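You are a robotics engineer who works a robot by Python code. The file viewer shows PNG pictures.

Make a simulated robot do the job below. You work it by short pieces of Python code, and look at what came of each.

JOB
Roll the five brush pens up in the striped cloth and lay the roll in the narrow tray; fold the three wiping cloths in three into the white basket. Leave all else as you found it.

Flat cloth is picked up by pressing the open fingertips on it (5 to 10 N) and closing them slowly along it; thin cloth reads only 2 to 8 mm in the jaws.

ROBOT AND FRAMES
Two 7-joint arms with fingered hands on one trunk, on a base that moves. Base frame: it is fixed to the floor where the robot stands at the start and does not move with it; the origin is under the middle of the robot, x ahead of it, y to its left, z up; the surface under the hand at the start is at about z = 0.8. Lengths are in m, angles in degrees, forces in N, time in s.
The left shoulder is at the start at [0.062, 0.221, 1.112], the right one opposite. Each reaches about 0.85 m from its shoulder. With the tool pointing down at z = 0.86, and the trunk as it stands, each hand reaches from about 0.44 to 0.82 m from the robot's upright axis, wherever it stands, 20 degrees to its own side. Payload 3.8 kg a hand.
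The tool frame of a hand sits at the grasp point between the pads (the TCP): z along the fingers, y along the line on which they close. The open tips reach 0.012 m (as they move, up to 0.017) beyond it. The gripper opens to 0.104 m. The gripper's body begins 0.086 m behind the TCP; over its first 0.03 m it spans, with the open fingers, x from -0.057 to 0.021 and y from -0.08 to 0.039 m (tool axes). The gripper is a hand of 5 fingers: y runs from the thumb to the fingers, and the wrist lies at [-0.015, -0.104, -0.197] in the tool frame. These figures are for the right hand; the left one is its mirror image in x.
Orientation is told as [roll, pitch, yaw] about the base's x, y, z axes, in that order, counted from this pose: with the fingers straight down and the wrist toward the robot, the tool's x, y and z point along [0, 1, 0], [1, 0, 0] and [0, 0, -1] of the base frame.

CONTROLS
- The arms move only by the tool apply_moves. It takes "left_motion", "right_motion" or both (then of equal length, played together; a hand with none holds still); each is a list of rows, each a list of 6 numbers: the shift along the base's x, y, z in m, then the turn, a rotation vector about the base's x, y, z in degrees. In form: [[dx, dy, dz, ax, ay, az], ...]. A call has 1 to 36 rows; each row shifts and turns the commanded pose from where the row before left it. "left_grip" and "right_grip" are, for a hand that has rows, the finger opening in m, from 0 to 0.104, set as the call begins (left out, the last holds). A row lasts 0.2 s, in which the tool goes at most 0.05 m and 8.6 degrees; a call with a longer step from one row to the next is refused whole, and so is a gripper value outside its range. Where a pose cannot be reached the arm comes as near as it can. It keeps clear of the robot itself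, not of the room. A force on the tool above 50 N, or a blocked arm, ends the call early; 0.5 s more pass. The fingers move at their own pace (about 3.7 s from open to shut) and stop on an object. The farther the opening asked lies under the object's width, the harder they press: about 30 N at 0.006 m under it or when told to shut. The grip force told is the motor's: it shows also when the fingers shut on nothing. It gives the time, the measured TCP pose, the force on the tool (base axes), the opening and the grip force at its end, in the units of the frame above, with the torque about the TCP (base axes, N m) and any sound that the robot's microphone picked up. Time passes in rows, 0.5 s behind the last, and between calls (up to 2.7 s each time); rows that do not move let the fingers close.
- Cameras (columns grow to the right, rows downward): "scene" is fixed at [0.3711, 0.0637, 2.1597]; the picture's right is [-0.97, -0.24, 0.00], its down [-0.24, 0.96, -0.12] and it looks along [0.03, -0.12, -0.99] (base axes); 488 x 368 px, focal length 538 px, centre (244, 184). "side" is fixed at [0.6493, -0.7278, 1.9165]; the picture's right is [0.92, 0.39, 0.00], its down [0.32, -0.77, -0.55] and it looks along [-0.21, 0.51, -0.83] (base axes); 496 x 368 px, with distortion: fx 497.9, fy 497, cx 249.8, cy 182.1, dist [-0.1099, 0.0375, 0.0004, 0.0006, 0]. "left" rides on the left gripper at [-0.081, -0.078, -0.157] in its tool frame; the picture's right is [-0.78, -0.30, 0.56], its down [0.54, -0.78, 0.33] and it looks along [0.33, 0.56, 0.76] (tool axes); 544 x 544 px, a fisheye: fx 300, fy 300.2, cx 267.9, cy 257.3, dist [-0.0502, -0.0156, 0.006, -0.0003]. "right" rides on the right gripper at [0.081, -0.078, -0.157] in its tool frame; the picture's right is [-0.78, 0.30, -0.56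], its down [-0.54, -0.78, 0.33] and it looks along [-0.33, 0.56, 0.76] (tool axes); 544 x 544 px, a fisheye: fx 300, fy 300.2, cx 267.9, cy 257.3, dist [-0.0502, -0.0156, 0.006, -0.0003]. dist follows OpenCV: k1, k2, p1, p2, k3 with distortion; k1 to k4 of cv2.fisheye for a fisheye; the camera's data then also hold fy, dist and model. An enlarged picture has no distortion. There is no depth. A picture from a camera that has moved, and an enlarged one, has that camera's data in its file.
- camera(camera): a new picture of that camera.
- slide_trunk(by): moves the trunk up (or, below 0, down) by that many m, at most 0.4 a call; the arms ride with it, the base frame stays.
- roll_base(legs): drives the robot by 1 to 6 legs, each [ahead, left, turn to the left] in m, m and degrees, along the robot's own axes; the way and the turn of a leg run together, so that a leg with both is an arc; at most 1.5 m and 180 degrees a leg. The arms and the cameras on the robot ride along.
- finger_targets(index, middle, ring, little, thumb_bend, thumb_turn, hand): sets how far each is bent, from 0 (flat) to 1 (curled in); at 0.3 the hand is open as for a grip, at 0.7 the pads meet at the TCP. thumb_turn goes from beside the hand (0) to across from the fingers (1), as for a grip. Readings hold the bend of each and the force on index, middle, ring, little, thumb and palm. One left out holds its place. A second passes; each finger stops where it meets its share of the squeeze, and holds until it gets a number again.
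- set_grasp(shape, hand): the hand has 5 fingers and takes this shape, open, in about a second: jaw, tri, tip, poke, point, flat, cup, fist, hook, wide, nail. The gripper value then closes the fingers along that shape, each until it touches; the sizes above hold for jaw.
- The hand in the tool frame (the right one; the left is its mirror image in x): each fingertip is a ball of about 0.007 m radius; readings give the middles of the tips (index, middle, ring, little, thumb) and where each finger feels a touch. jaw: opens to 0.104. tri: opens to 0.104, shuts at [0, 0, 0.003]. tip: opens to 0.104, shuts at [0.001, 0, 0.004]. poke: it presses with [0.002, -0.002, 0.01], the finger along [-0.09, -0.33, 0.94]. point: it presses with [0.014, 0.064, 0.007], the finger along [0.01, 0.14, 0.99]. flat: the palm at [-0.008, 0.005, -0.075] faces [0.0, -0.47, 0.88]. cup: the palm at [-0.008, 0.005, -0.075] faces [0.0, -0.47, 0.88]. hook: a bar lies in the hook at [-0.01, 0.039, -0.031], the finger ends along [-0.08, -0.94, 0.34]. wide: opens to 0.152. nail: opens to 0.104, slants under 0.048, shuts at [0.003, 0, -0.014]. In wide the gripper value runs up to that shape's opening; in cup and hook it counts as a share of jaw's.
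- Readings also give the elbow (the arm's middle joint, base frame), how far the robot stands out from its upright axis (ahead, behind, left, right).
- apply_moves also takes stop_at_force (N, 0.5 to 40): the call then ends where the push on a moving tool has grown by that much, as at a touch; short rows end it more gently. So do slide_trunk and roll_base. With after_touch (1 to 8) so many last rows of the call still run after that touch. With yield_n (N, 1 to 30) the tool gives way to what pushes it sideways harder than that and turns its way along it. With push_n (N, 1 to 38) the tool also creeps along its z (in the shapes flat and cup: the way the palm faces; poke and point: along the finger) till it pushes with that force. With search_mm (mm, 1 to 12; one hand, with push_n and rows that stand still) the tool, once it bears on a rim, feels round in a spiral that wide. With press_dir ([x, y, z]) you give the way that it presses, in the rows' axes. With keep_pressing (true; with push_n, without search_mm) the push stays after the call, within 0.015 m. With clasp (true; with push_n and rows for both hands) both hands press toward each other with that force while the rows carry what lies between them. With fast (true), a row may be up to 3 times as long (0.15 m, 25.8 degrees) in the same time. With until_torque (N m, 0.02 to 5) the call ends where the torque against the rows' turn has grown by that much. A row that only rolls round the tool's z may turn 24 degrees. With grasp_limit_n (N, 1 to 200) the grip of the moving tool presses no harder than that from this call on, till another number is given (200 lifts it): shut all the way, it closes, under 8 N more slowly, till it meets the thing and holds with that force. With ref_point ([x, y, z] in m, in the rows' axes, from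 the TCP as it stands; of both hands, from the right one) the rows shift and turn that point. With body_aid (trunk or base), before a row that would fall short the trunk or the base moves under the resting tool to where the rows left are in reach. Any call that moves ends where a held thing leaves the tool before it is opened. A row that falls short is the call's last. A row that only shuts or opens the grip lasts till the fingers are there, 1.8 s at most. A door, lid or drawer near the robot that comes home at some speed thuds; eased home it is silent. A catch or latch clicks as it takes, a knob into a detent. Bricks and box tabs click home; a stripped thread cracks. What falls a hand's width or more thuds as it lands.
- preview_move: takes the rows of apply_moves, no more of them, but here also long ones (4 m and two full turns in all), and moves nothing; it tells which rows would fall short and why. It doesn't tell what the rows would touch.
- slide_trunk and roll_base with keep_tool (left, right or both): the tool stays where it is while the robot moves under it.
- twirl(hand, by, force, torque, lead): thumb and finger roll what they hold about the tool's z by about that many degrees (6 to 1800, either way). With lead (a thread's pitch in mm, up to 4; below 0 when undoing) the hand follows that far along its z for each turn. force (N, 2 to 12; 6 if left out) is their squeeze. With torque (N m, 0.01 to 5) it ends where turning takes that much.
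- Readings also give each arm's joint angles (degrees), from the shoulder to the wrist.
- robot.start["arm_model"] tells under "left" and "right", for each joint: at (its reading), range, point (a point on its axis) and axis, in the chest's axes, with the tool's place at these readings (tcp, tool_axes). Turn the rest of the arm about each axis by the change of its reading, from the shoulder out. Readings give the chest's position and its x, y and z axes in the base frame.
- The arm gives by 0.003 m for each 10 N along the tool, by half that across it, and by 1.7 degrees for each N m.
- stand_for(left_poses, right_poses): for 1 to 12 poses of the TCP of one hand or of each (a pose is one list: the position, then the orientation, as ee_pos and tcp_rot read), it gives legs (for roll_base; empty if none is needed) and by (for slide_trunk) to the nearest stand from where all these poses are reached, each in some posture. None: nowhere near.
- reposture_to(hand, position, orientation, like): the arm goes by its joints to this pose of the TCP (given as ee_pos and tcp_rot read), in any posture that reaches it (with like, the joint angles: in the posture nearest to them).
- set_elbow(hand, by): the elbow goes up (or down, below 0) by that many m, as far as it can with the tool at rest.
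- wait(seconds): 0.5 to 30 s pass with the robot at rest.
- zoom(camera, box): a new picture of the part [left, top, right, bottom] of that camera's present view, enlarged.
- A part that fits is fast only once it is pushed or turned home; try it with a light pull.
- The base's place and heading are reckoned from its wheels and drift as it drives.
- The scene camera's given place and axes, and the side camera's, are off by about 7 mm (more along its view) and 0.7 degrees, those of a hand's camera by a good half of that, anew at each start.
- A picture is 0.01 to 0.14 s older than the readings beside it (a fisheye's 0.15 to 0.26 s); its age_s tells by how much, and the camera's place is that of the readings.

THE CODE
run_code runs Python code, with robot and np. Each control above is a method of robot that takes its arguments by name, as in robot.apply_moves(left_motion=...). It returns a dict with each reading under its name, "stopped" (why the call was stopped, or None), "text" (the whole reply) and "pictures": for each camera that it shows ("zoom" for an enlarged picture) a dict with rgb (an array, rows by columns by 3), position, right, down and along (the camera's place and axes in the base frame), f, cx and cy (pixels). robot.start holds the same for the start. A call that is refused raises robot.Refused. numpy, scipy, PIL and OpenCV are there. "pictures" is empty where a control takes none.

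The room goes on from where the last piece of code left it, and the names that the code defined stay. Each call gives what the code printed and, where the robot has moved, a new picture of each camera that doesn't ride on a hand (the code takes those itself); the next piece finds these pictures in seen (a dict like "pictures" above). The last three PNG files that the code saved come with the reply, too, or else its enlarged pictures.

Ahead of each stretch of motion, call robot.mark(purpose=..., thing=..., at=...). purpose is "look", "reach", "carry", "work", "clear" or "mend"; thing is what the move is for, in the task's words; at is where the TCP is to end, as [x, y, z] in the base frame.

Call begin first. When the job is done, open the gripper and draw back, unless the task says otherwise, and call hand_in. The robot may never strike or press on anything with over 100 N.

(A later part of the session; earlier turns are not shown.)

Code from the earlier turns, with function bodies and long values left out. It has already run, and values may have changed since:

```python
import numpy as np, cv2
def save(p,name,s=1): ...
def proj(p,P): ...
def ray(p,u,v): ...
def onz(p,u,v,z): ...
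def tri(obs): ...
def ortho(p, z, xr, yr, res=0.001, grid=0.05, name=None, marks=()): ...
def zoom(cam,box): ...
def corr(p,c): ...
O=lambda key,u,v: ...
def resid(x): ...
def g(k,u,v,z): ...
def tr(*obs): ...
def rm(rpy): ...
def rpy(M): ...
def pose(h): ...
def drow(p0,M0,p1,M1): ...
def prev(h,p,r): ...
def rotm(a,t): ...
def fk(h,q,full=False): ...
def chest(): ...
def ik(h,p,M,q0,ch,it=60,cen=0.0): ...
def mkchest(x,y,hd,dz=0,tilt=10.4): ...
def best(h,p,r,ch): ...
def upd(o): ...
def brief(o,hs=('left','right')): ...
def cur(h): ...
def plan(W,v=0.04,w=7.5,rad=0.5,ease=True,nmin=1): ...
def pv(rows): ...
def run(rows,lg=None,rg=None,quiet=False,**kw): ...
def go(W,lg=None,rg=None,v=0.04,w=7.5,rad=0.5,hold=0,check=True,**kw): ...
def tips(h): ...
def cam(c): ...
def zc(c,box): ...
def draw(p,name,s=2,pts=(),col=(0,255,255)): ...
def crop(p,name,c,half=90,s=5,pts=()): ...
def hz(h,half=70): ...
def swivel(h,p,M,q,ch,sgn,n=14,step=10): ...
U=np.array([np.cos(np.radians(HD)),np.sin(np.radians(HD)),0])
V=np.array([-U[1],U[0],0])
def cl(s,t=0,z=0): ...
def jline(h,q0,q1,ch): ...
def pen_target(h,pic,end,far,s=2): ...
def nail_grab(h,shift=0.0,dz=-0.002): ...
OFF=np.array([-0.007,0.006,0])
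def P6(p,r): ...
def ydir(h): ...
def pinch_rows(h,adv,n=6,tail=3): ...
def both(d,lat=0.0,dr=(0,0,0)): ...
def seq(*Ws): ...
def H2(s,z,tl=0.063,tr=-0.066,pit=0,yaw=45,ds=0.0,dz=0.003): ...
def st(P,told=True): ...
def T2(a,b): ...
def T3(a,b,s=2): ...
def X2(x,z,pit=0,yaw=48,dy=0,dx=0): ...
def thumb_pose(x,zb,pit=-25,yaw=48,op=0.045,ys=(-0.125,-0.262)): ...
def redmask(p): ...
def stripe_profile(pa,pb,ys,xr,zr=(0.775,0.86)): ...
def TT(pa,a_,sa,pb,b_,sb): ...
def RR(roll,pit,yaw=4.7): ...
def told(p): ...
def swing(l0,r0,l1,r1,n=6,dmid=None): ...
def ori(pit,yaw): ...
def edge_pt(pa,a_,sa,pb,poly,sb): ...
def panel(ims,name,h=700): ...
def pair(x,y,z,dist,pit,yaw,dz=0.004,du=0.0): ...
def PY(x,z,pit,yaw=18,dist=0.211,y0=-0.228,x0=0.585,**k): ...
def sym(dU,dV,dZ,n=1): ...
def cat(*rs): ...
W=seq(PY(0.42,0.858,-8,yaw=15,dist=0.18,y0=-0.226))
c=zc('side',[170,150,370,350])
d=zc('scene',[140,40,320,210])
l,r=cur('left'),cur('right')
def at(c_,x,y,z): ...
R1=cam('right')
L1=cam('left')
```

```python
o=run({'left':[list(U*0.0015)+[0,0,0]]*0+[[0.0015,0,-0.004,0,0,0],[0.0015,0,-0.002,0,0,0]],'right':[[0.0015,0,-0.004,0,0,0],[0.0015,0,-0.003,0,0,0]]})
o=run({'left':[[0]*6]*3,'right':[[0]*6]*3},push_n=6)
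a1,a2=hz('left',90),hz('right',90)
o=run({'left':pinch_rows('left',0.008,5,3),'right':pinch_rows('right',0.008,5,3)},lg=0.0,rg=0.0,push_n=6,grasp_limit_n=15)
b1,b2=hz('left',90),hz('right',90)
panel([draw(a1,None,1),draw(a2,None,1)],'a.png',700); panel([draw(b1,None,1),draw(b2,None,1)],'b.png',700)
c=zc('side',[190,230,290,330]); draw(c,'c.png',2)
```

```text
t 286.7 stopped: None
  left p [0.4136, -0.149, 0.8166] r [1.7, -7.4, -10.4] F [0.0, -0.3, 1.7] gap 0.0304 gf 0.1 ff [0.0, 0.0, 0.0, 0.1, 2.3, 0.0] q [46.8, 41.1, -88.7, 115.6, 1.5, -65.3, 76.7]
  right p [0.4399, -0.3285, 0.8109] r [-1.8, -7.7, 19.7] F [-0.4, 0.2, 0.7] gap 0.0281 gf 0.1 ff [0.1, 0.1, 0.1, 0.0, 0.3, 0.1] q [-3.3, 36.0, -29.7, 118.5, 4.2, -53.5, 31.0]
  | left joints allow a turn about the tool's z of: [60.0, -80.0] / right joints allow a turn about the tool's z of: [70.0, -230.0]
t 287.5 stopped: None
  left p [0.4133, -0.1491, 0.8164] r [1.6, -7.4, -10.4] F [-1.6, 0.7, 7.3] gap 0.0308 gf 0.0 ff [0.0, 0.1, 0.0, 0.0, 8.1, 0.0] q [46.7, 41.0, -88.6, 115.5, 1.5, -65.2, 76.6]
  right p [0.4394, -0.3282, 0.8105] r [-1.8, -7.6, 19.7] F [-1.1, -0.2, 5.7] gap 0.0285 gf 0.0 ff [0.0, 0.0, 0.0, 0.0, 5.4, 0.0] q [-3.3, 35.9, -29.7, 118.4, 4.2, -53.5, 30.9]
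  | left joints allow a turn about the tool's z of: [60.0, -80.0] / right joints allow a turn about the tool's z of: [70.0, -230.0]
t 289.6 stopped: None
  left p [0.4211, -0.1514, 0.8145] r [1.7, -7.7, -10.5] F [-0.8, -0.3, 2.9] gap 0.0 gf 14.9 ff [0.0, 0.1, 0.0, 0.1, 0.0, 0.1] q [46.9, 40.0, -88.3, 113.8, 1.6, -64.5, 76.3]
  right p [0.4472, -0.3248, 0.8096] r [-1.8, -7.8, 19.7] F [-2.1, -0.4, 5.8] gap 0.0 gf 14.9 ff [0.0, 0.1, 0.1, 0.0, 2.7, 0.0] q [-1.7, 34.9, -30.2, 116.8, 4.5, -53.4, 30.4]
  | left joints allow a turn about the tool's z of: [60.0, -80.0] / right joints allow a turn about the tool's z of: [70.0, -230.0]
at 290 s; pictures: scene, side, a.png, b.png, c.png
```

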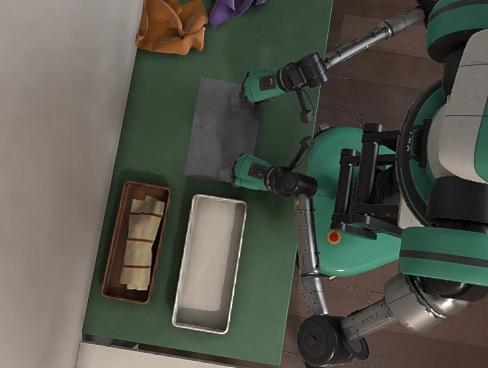

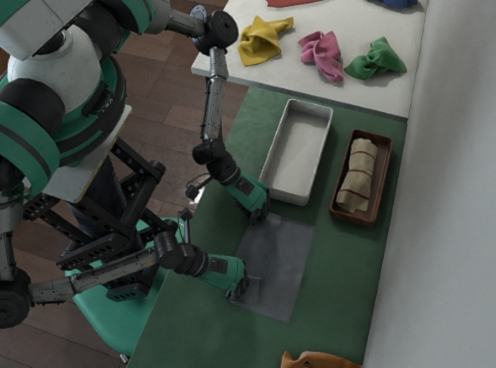

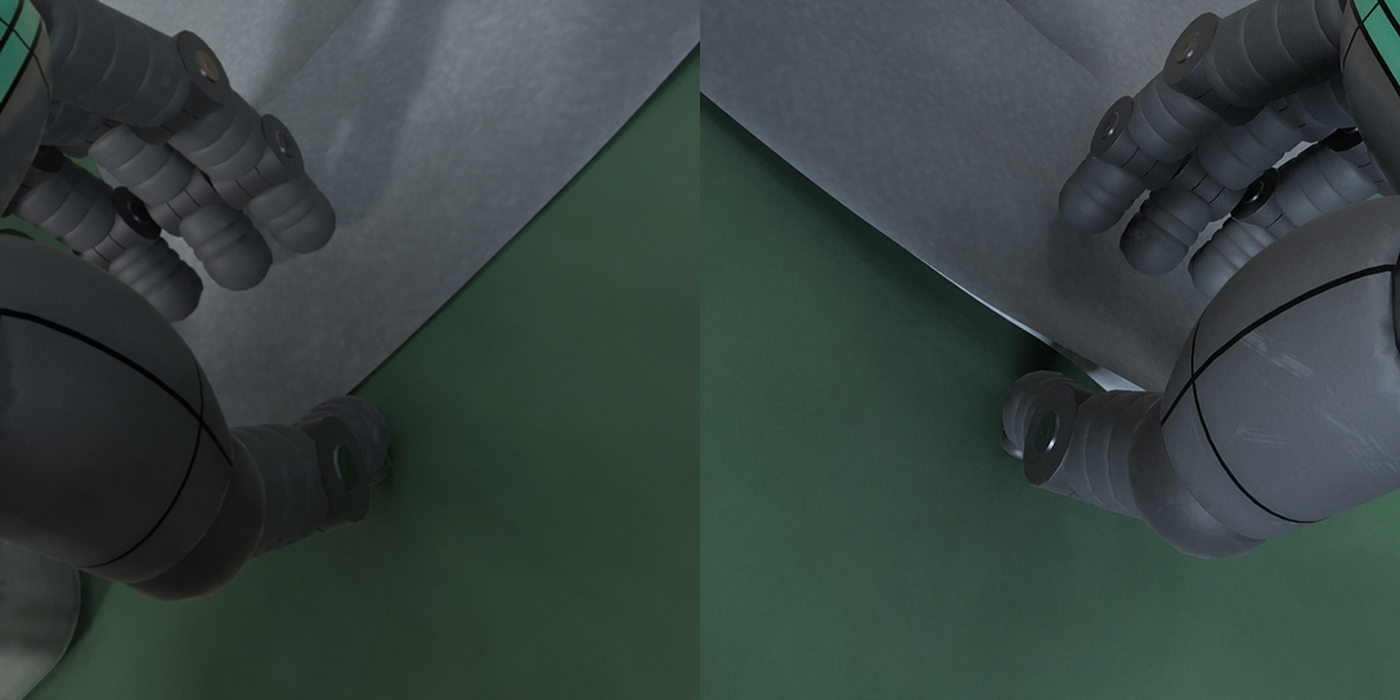

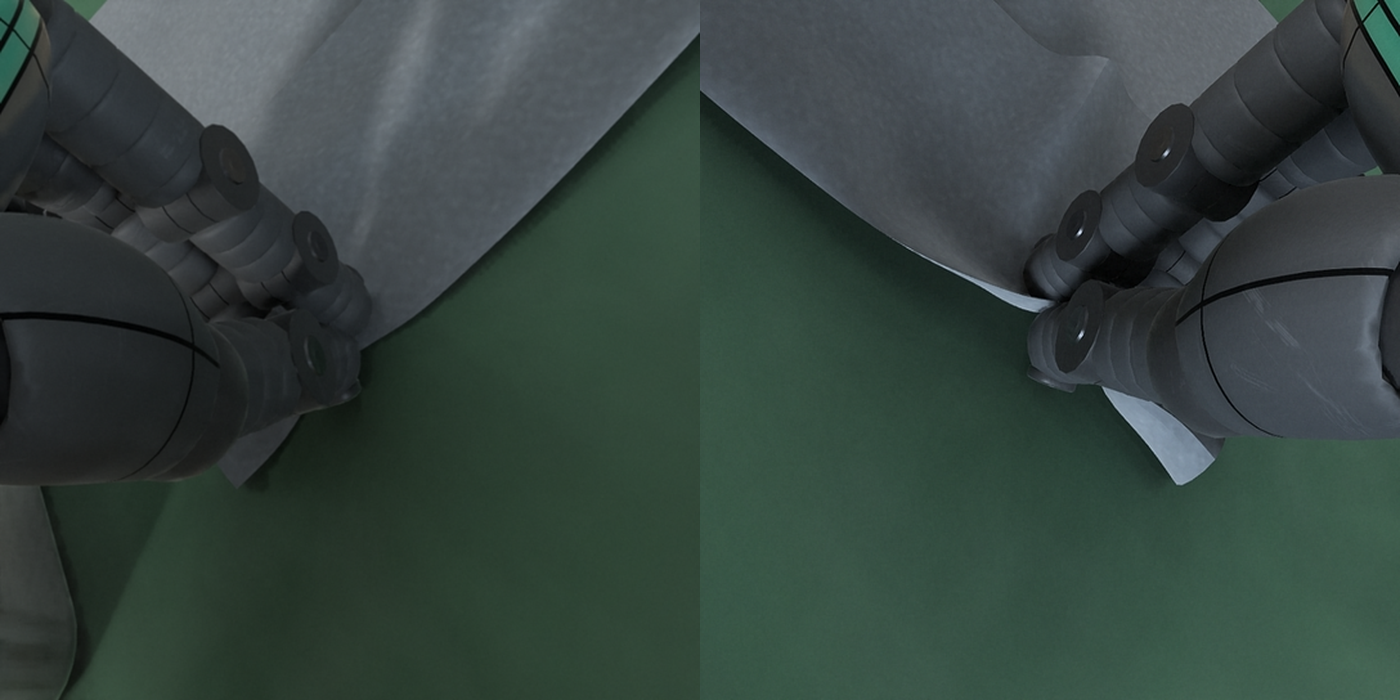

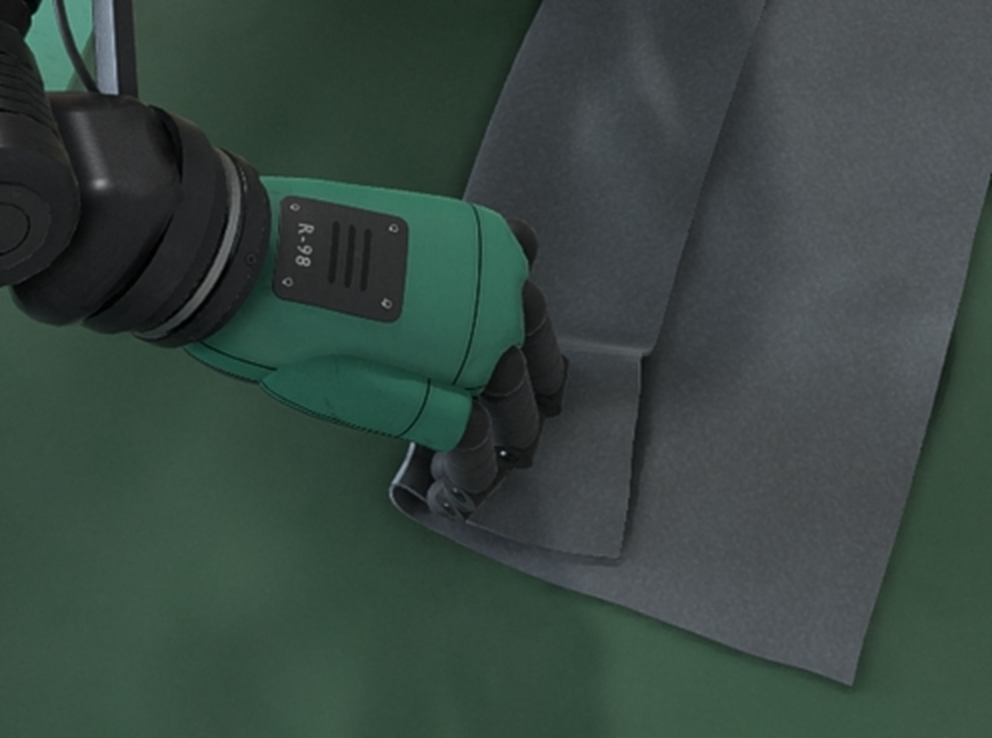

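```python
robot.mark(purpose='work',thing='grey wiping cloth',at=[0.462,-0.324,0.845])
o=run(cat(sym(0.0005,0,0.004),sym(0.002,0,0.008),sym(0.004,0,0.010),sym(0.005,0,0.008),sym(0.003,0,0.004)))
R1=cam('right'); L1=cam('left')
draw(R1,'a.png',2); draw(L1,'b.png',2)
c=zc('side',[190,200,320,330]); d=zc('scene',[140,40,320,210])
panel([draw(c,None,1),ortho(told(d),0.806,(0.36,0.66),(-0.42,-0.05),res=0.0005)],'c.png',700)
```

```text
t 291.5 stopped: None
  left p [0.4371, -0.1493, 0.8463] r [1.8, -7.7, -10.5] F [0.5, 0.0, -0.5] gap 0.0 gf 2.9 ff [0.0, 0.0, 0.0, 0.0, 0.0, 0.0] q [49.7, 40.7, -85.6, 116.1, 6.9, -66.5, 72.9]
  right p [0.462, -0.3244, 0.8402] r [-1.8, -7.7, 19.7] F [-0.4, 0.2, 0.1] gap 0.0 gf 14.7 ff [0.0, 0.1, 0.0, 0.0, 0.0, 0.0] q [1.9, 35.3, -29.2, 119.1, 8.4, -58.3, 28.8]
  | left joints allow a turn about the tool's z of: [60.0, -90.0] / right joints allow a turn about the tool's z of: [100.0, -220.0]
at 293 s; pictures: scene, side, a.png, b.png, c.png
```

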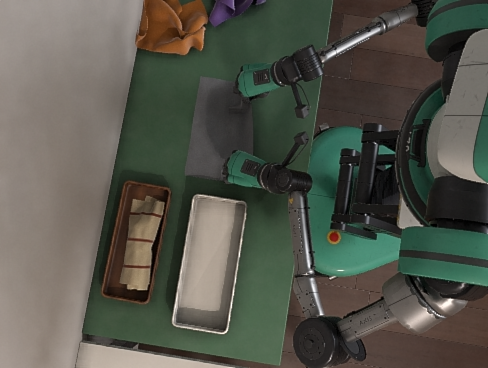

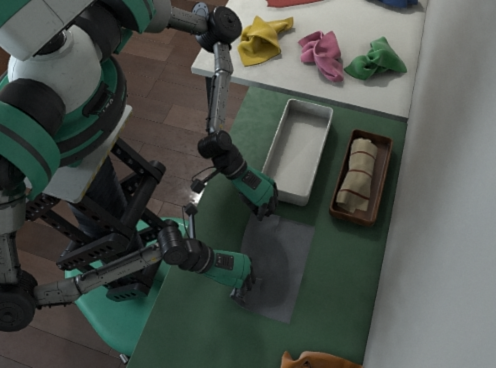

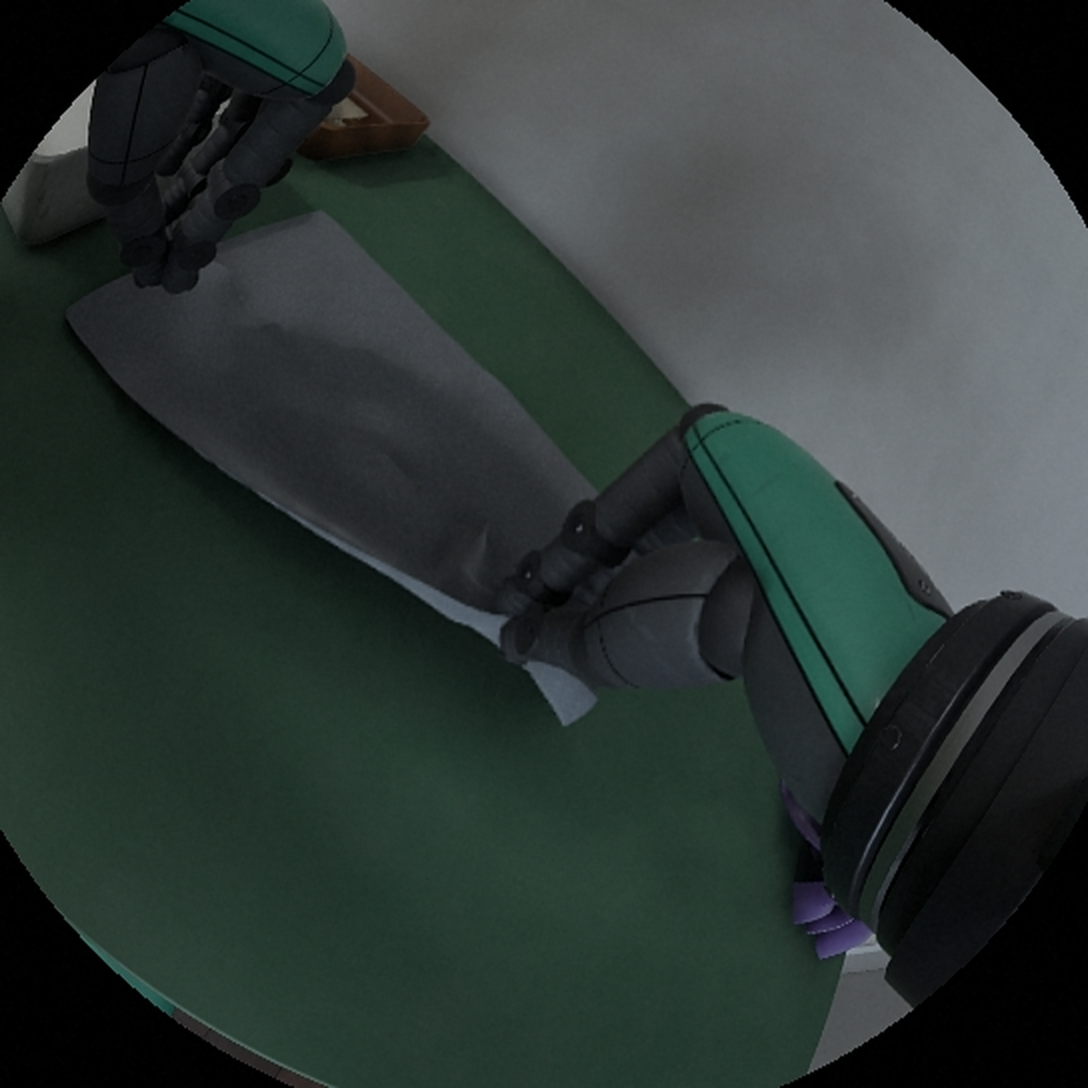

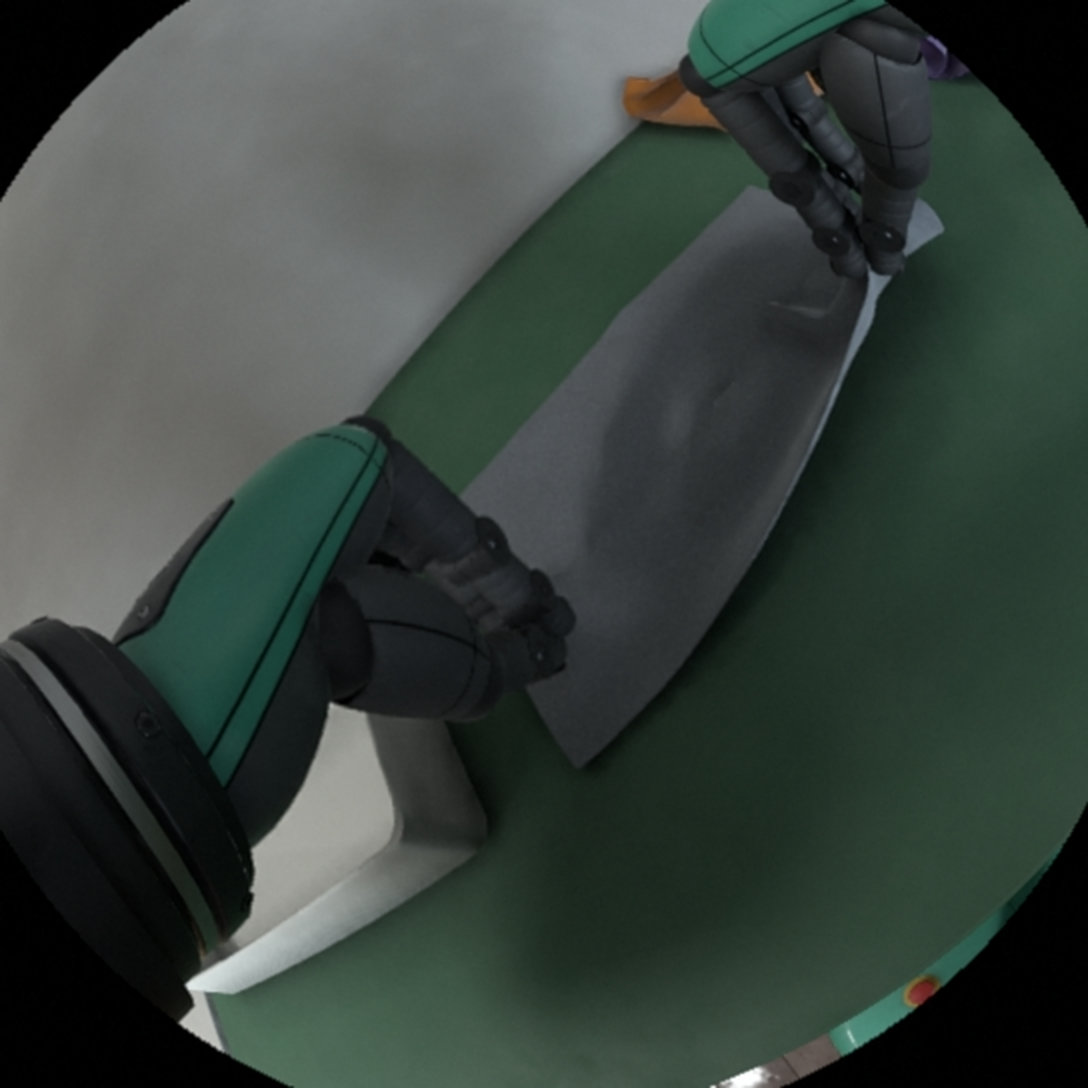

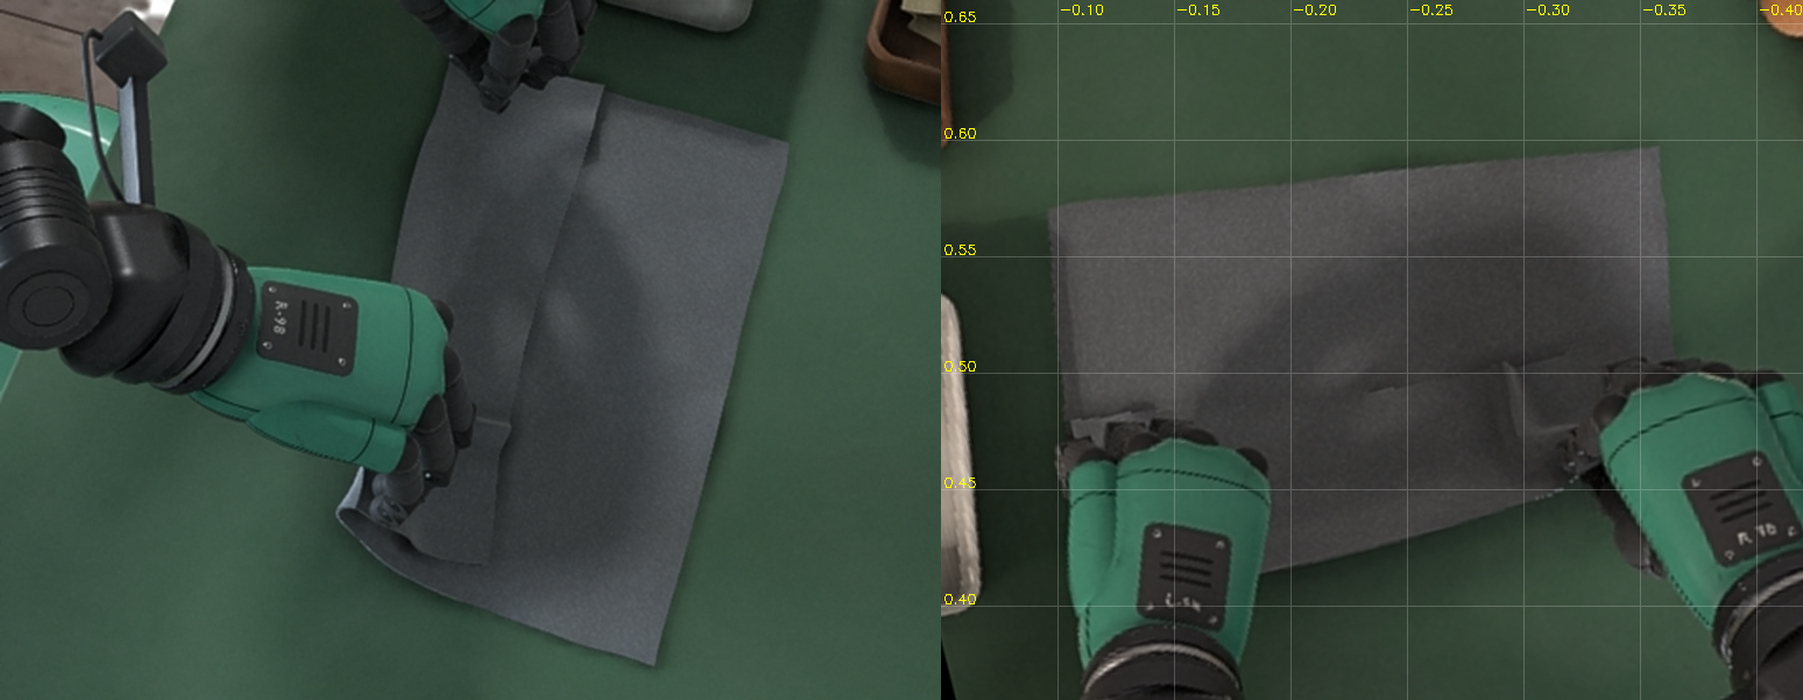

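```python
robot.mark(purpose='mend',thing='grey wiping cloth',at=[0.42,-0.16,0.815])
r=cur('right')
o=go({'left':[np.r_[0.418,-0.156,0.846,ori(-4,-19)],np.r_[0.418,-0.161,0.8185,ori(-2,-19)]],'right':[r+[0.005,0,0.008,0,0,0],r+[0.011,0.001,0.015,0,0,0]]},lg=0.04,v=0.009,w=4)
print(tips('left'))
a1=hz('left',90); a2=zoom('right',[20,90,180,250]); c=zc('side',[215,190,295,270])
panel([draw(a1,None,1),draw(a2,None,1),draw(c,None,1)],'a.png',600)
```

```text
preview 7 rows: every row is in reach
t 294.9 stopped: None
  left p [0.4177, -0.1608, 0.8184] r [0.7, -1.8, -14.2] F [0.3, -0.3, -0.6] gap 0.0394 gf 0.0 ff [0.0, 0.0, 0.0, 0.0, 0.0, 0.1] q [50.3, 39.2, -87.8, 113.2, 12.9, -63.4, 69.3]
  right p [0.4732, -0.3243, 0.8558] r [-1.7, -7.7, 19.7] F [0.0, 0.3, 0.0] gap 0.0 gf 15.2 ff [0.1, 0.0, 0.0, 0.1, 0.0, 0.0] q [4.5, 35.1, -28.7, 119.4, 10.7, -60.7, 27.7]
  | left joints allow a turn about the tool's z of: [50.0, -80.0] / right joints allow a turn about the tool's z of: [100.0, -220.0]
[[ 0.4422 -0.1731  0.815 ]
 [ 0.4461 -0.1564  0.8157]
 [ 0.4499 -0.1413  0.82  ]
 [ 0.4558 -0.1257  0.832 ]
 [ 0.3905 -0.1536  0.8141]]
at 295 s; pictures: scene, side, a.png
```

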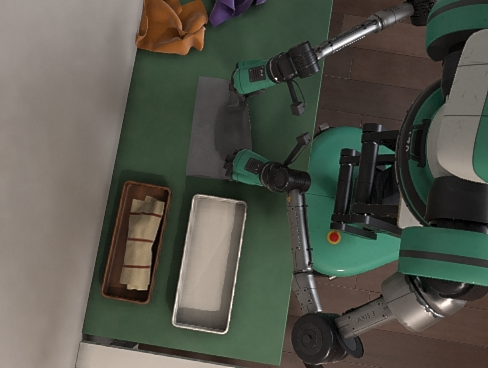

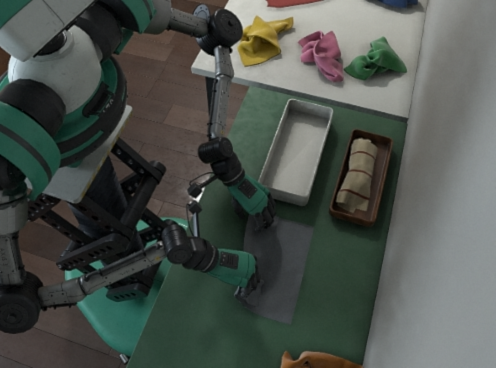

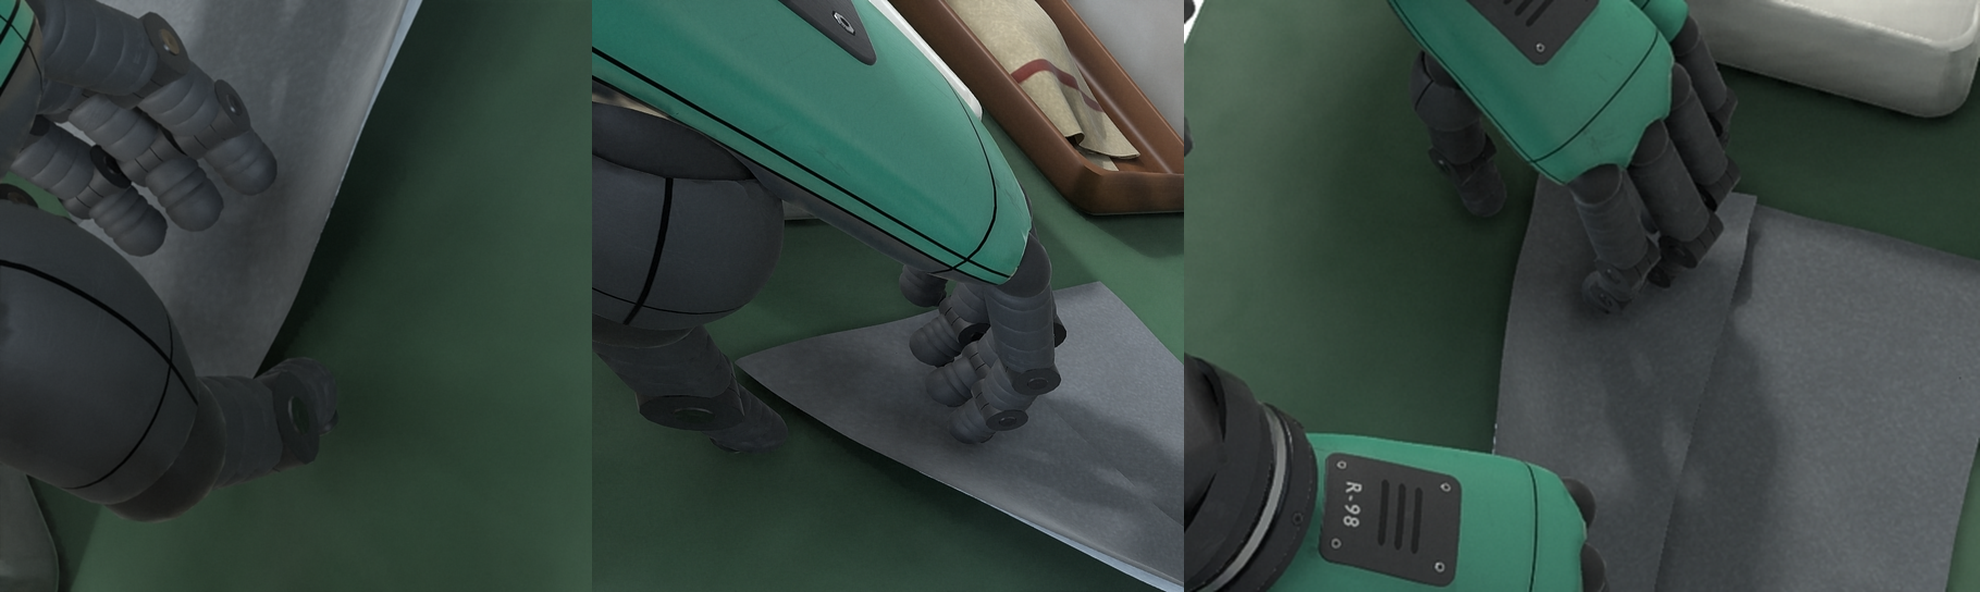

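```python
o=run({'left':[[0.002,-0.001,-0.002,0,1,0],[0.002,-0.001,-0.002,0,1,0]]})
o=run({'left':[[0]*6]*3},push_n=6)
a1=hz('left',90)
o=run({'left':pinch_rows('left',0.008,6,3)},lg=0.0,push_n=6,grasp_limit_n=15)
a2=hz('left',90); a3=zoom('right',[20,90,180,250])
panel([draw(a1,None,1),draw(a2,None,1),draw(a3,None,1)],'a.png',600)
```

```text
t 295.8 stopped: None
  left p [0.4222, -0.1633, 0.8144] r [0.1, -0.1, -14.3] F [0.6, -0.1, -0.5] gap 0.0394 gf 0.1 ff [0.1, 0.0, 0.0, 0.0, 0.0, 0.0] q [50.9, 38.1, -87.4, 111.1, 16.1, -62.8, 67.8]
  | left joints allow a turn about the tool's z of: [50.0, -80.0]
t 296.9 stopped: None
  left p [0.423, -0.1633, 0.8133] r [0.1, -0.4, -14.3] F [-0.1, 0.3, 7.4] gap 0.0402 gf 0.1 ff [0.1, 0.1, 0.0, 0.0, 0.3, 0.0] q [50.7, 37.9, -87.3, 110.7, 15.6, -62.5, 67.8]
  | left joints allow a turn about the tool's z of: [50.0, -80.0]
t 299.2 stopped: None
  left p [0.4303, -0.1658, 0.8142] r [0.1, -0.1, -14.2] F [0.9, 1.0, 6.2] gap 0.0 gf 15.2 ff [0.0, 0.0, 0.1, 0.0, 0.0, 0.0] q [51.2, 36.9, -86.9, 109.3, 16.8, -62.4, 67.0]
  | left joints allow a turn about the tool's z of: [50.0, -80.0]
at 299 s; pictures: scene, side, a.png
```

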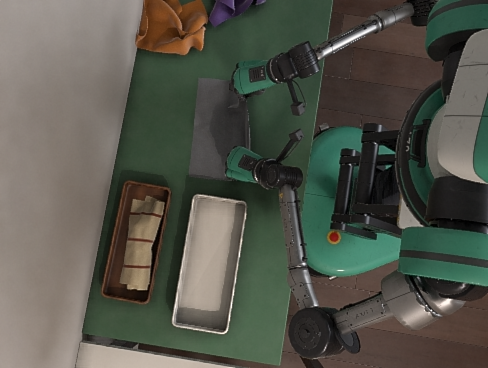

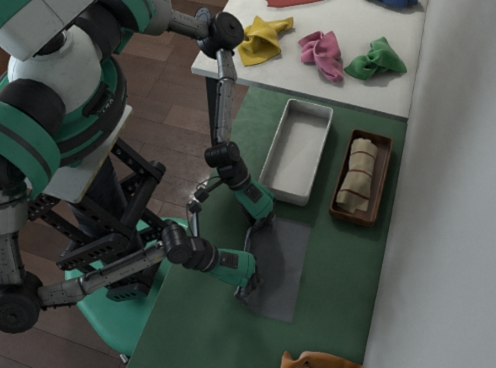

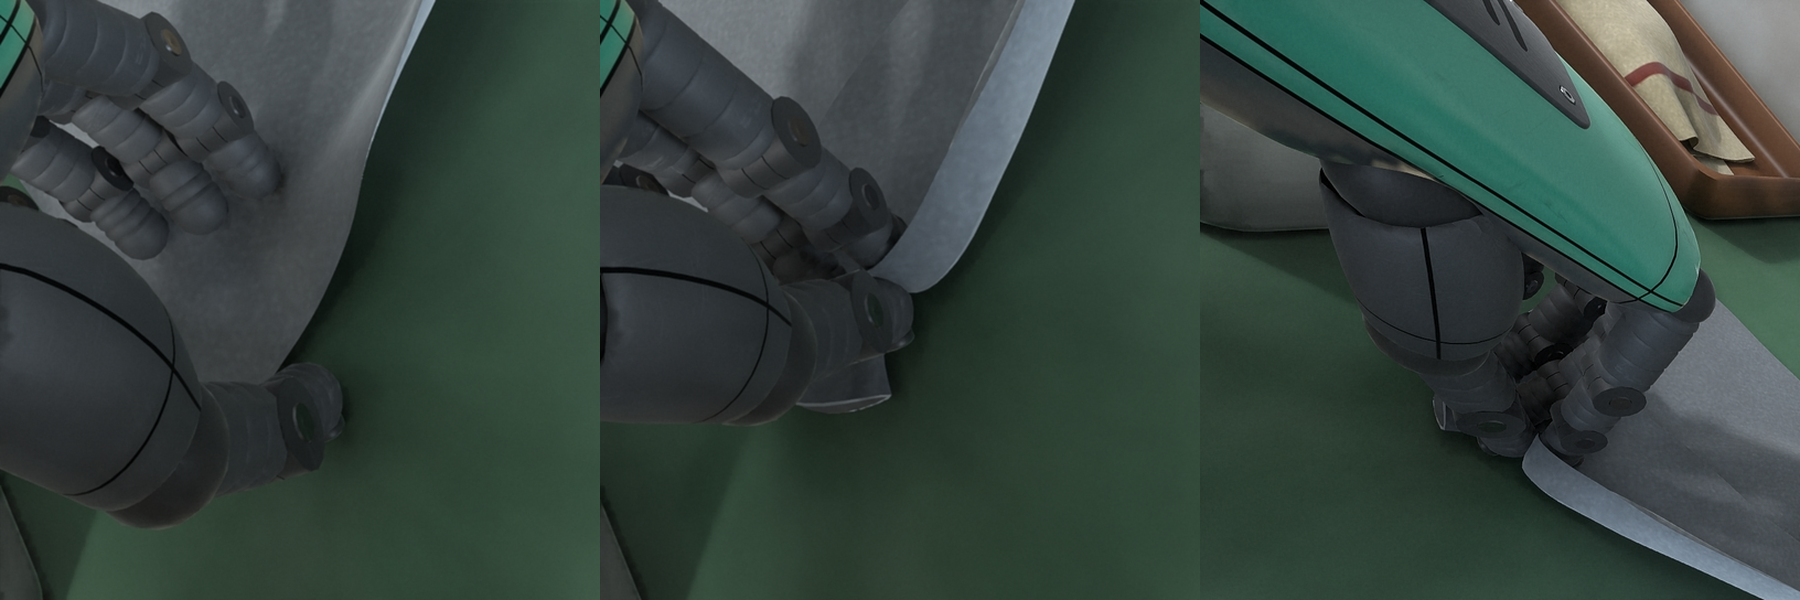

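```python
robot.mark(purpose='work',thing='grey wiping cloth',at=[0.497,-0.323,0.866])
l,r=cur('left'),cur('right')
W={'left':[np.r_[0.445,-0.163,0.852,ori(0,-19)],np.r_[0.479,-0.159,0.868,ori(0,-19)]],'right':[np.r_[0.481,-0.324,0.861,ori(-4,16)],np.r_[0.497,-0.323,0.866,ori(0,18)]]}
o=go(W,v=0.012,w=4)
R1=cam('right'); L1=cam('left')
draw(R1,'a.png',2); draw(L1,'b.png',2)
c=zc('side',[200,200,330,330]); d=zc('scene',[140,40,320,210])
panel([draw(c,None,1),ortho(told(d),0.803,(0.36,0.66),(-0.42,-0.05),res=0.0005)],'c.png',700)
```

```text
preview 8 rows: every row is in reach
t 301.8 stopped: None
  left p [0.4788, -0.1579, 0.8652] r [0.2, 0.2, -14.3] F [0.5, -0.1, -0.8] gap 0.0 gf 15.0 ff [0.1, 0.1, 0.0, 0.0, 0.0, 0.1] q [58.3, 36.2, -83.1, 106.6, 28.1, -63.5, 60.0]
  right p [0.4975, -0.3223, 0.8658] r [-0.4, -0.2, 22.6] F [-0.1, 0.4, 0.4] gap 0.0 gf 14.4 ff [0.1, 0.1, 0.1, 0.0, 0.0, 0.0] q [15.4, 33.3, -29.8, 112.3, 23.2, -68.7, 20.5]
  | left joints allow a turn about the tool's z of: [190.0, -130.0] / right joints allow a turn about the tool's z of: [100.0, -200.0]
at 302 s; pictures: scene, side, a.png, b.png, c.png
```

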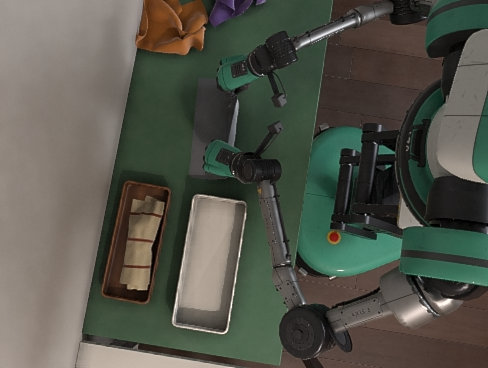

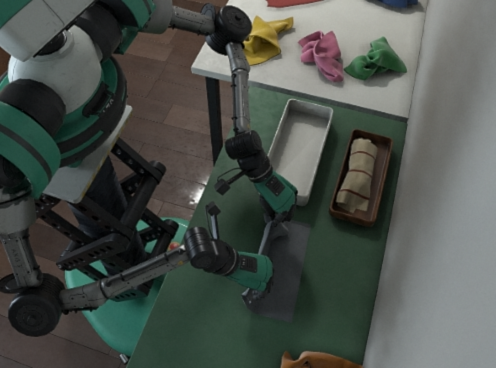

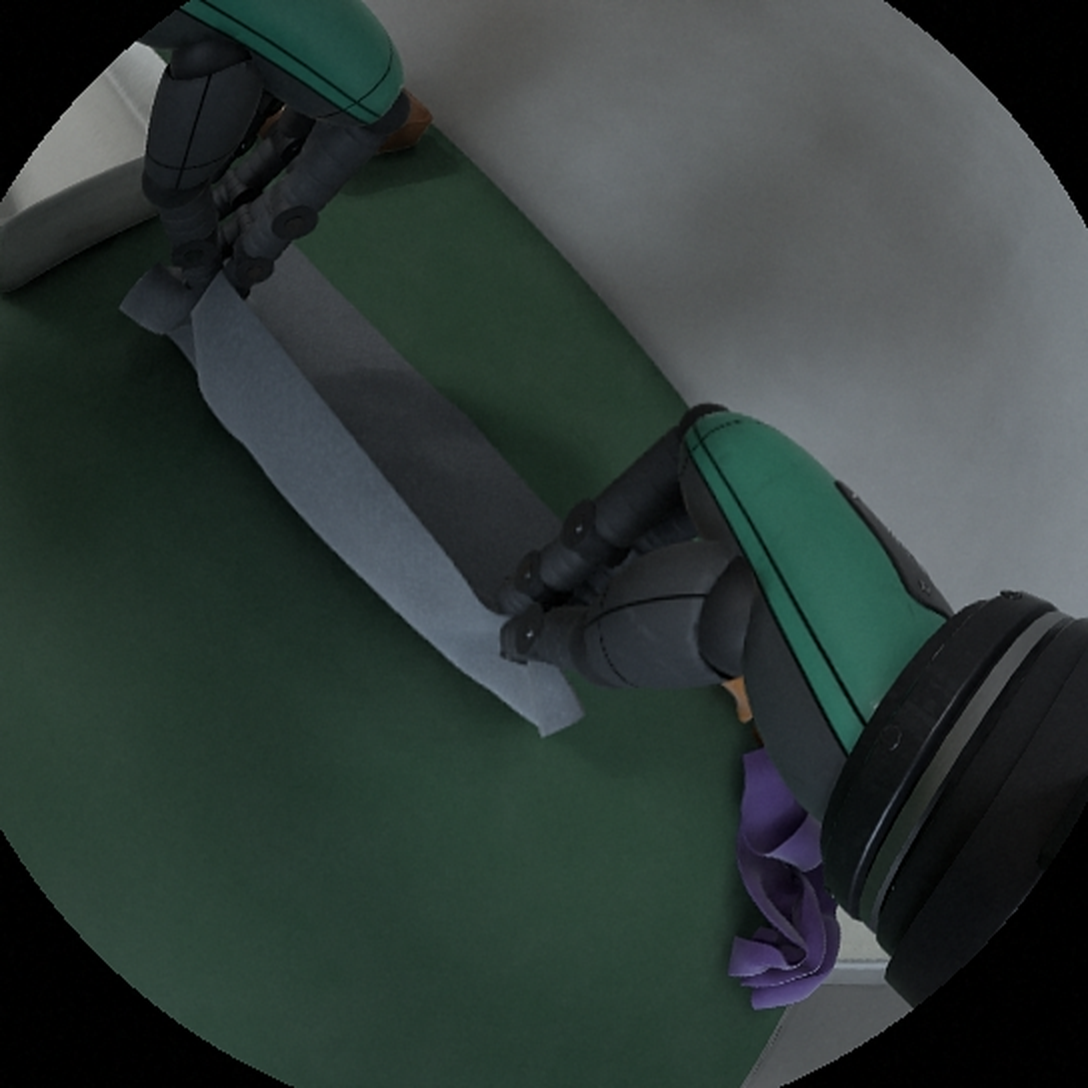

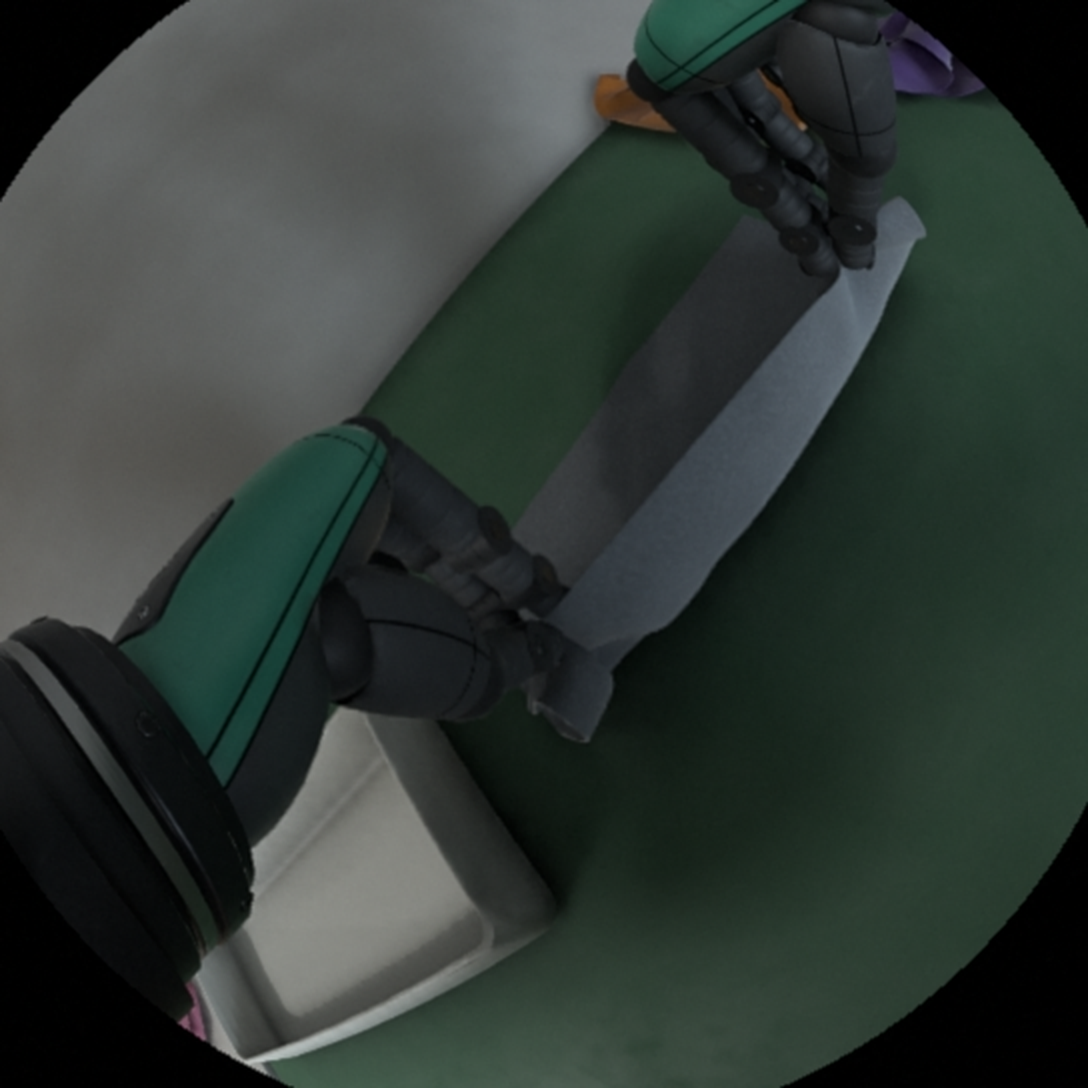

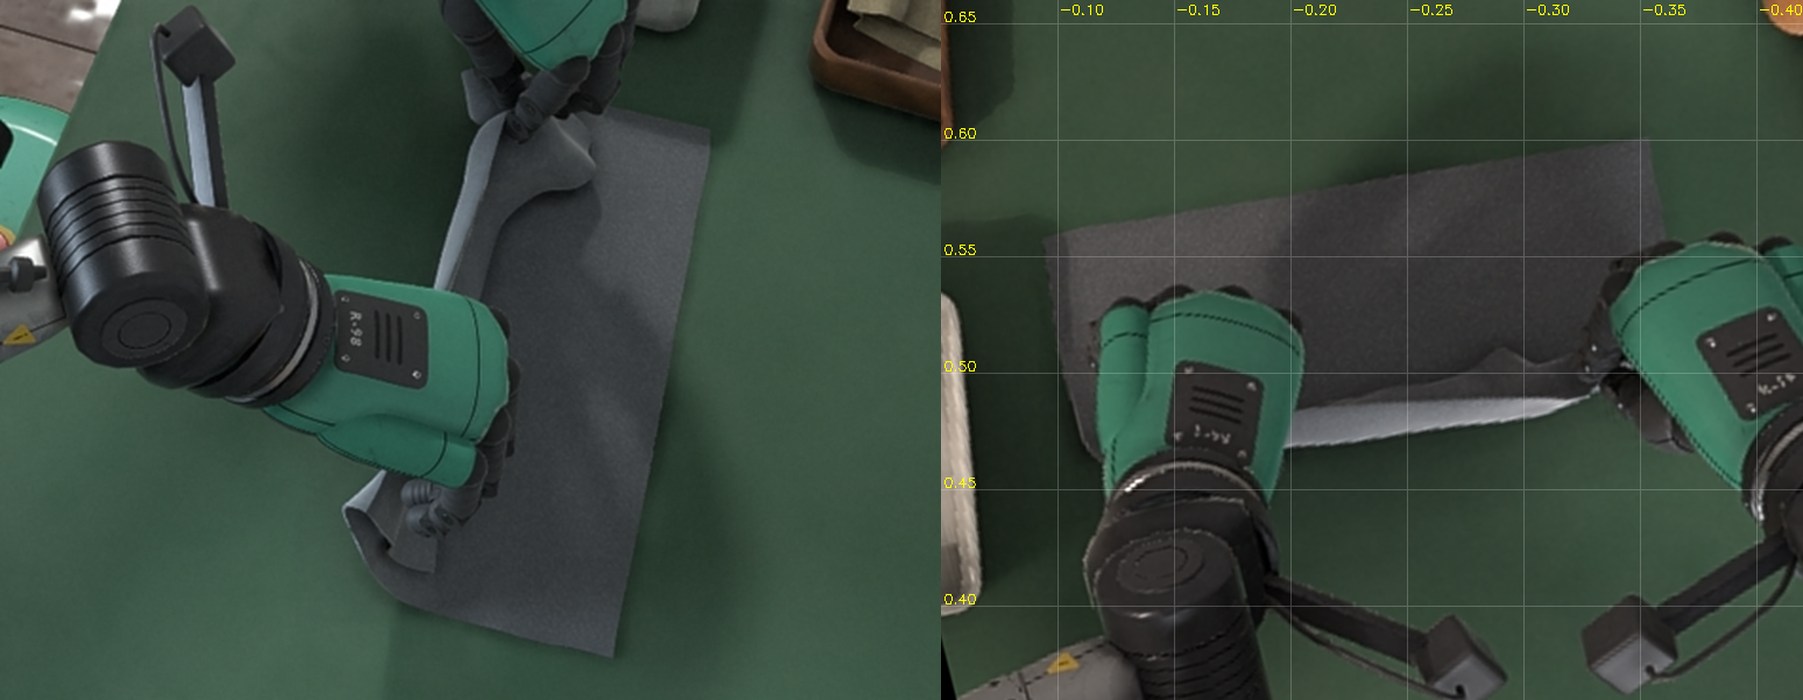

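```python
c=zc('side',[245,200,305,260]); draw(c,'a.png',2,pts=[tips('left')[0]-OFF])
d=zc('scene',[190,120,260,190]); draw(d,'b.png',2)
print(tips('left'))
```

```text
[[ 0.4814 -0.1661  0.8596]
 [ 0.4826 -0.1465  0.8626]
 [ 0.4857 -0.1317  0.8649]
 [ 0.4906 -0.1175  0.877 ]
 [ 0.4746 -0.1559  0.8616]]
at 302 s; pictures: a.png, b.png
```

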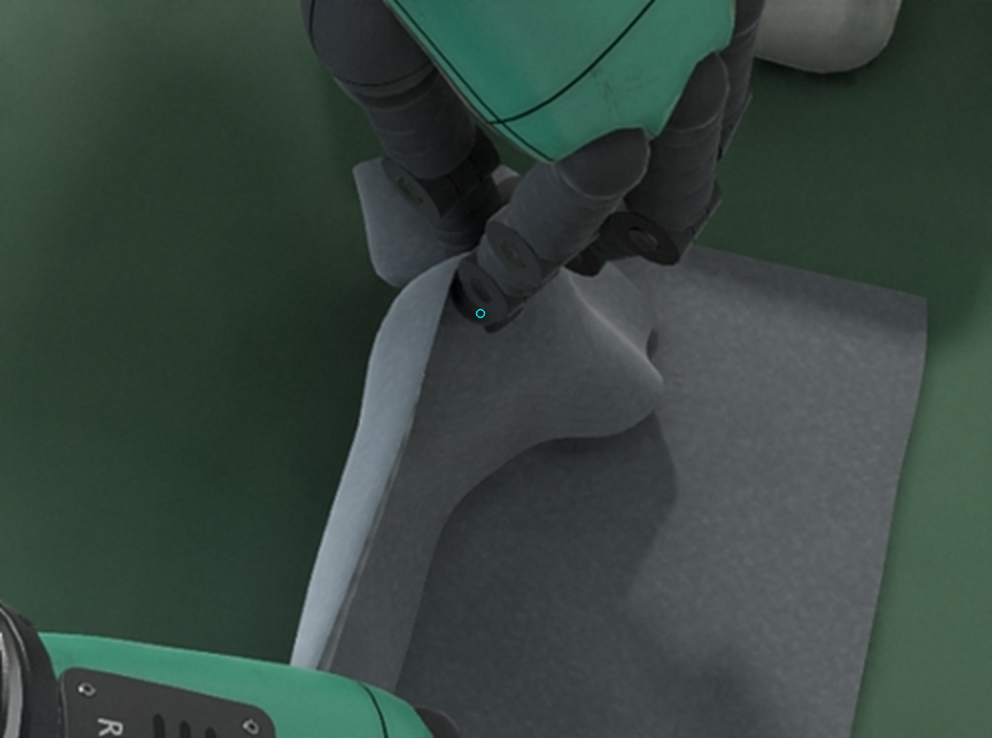

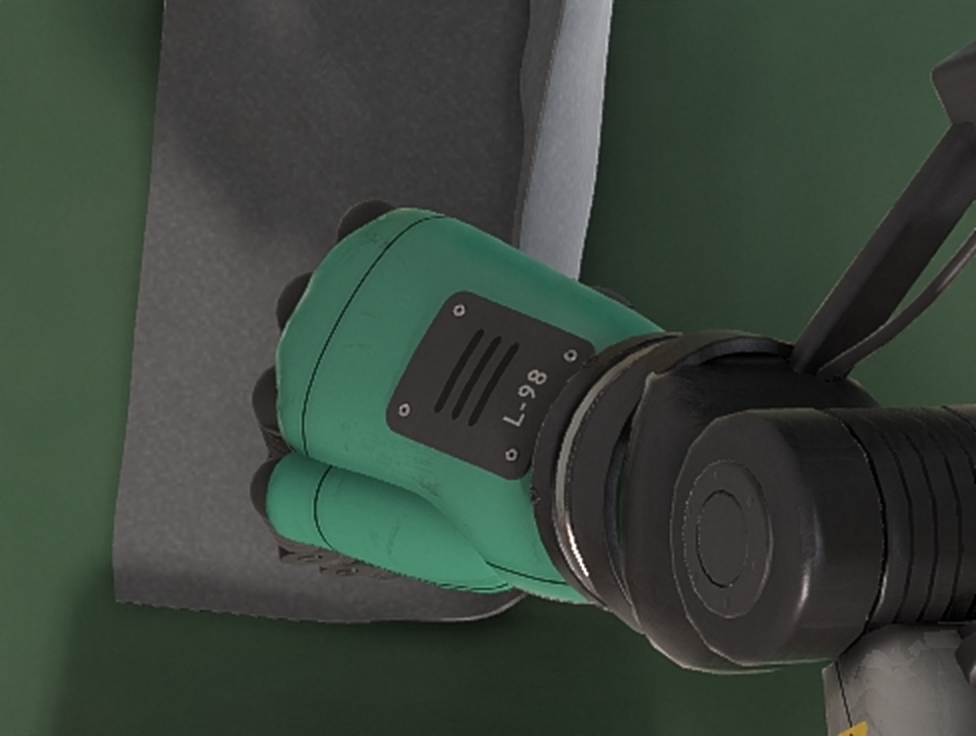

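```python
W={'left':[np.r_[0.484,-0.155,0.862,ori(22,-19)],np.r_[0.512,-0.150,0.851,ori(35,-19)]],'right':[np.r_[0.512,-0.321,0.864,ori(15,20)],np.r_[0.545,-0.316,0.855,ori(28,22)]]}
o=go(W,v=0.012,w=5.5)
R1=cam('right'); L1=cam('left')
draw(R1,'a.png',2); draw(L1,'b.png',2)
c=zc('side',[200,200,330,330]); d=zc('scene',[140,40,320,210])
panel([draw(c,None,1),ortho(told(d),0.803,(0.36,0.66),(-0.42,-0.05),res=0.0005)],'c.png',700)
```

```text
preview 8 rows: every row is in reach
t 304.0 stopped: None
  left p [0.5115, -0.1502, 0.8505] r [-13.2, 33.0, -18.7] F [0.7, -1.9, -0.5] gap 0.0 gf 15.0 ff [0.1, 0.0, 0.1, 0.1, 0.1, 0.0] q [65.0, 17.9, -75.8, 63.2, 72.7, -74.6, 26.1]
  right p [0.5449, -0.3158, 0.8554] r [11.4, 25.8, 29.4] F [-0.2, 1.9, 0.7] gap 0.0 gf 14.8 ff [0.1, 0.0, 0.0, 0.0, 0.0, 0.0] q [41.7, 19.6, -32.7, 72.9, 43.8, -87.4, 5.0]
  | left joints allow a turn about the tool's z of: [50.0, -70.0] / right joints allow a turn about the tool's z of: [100.0, -50.0]
at 304 s; pictures: scene, side, a.png, b.png, c.png
```

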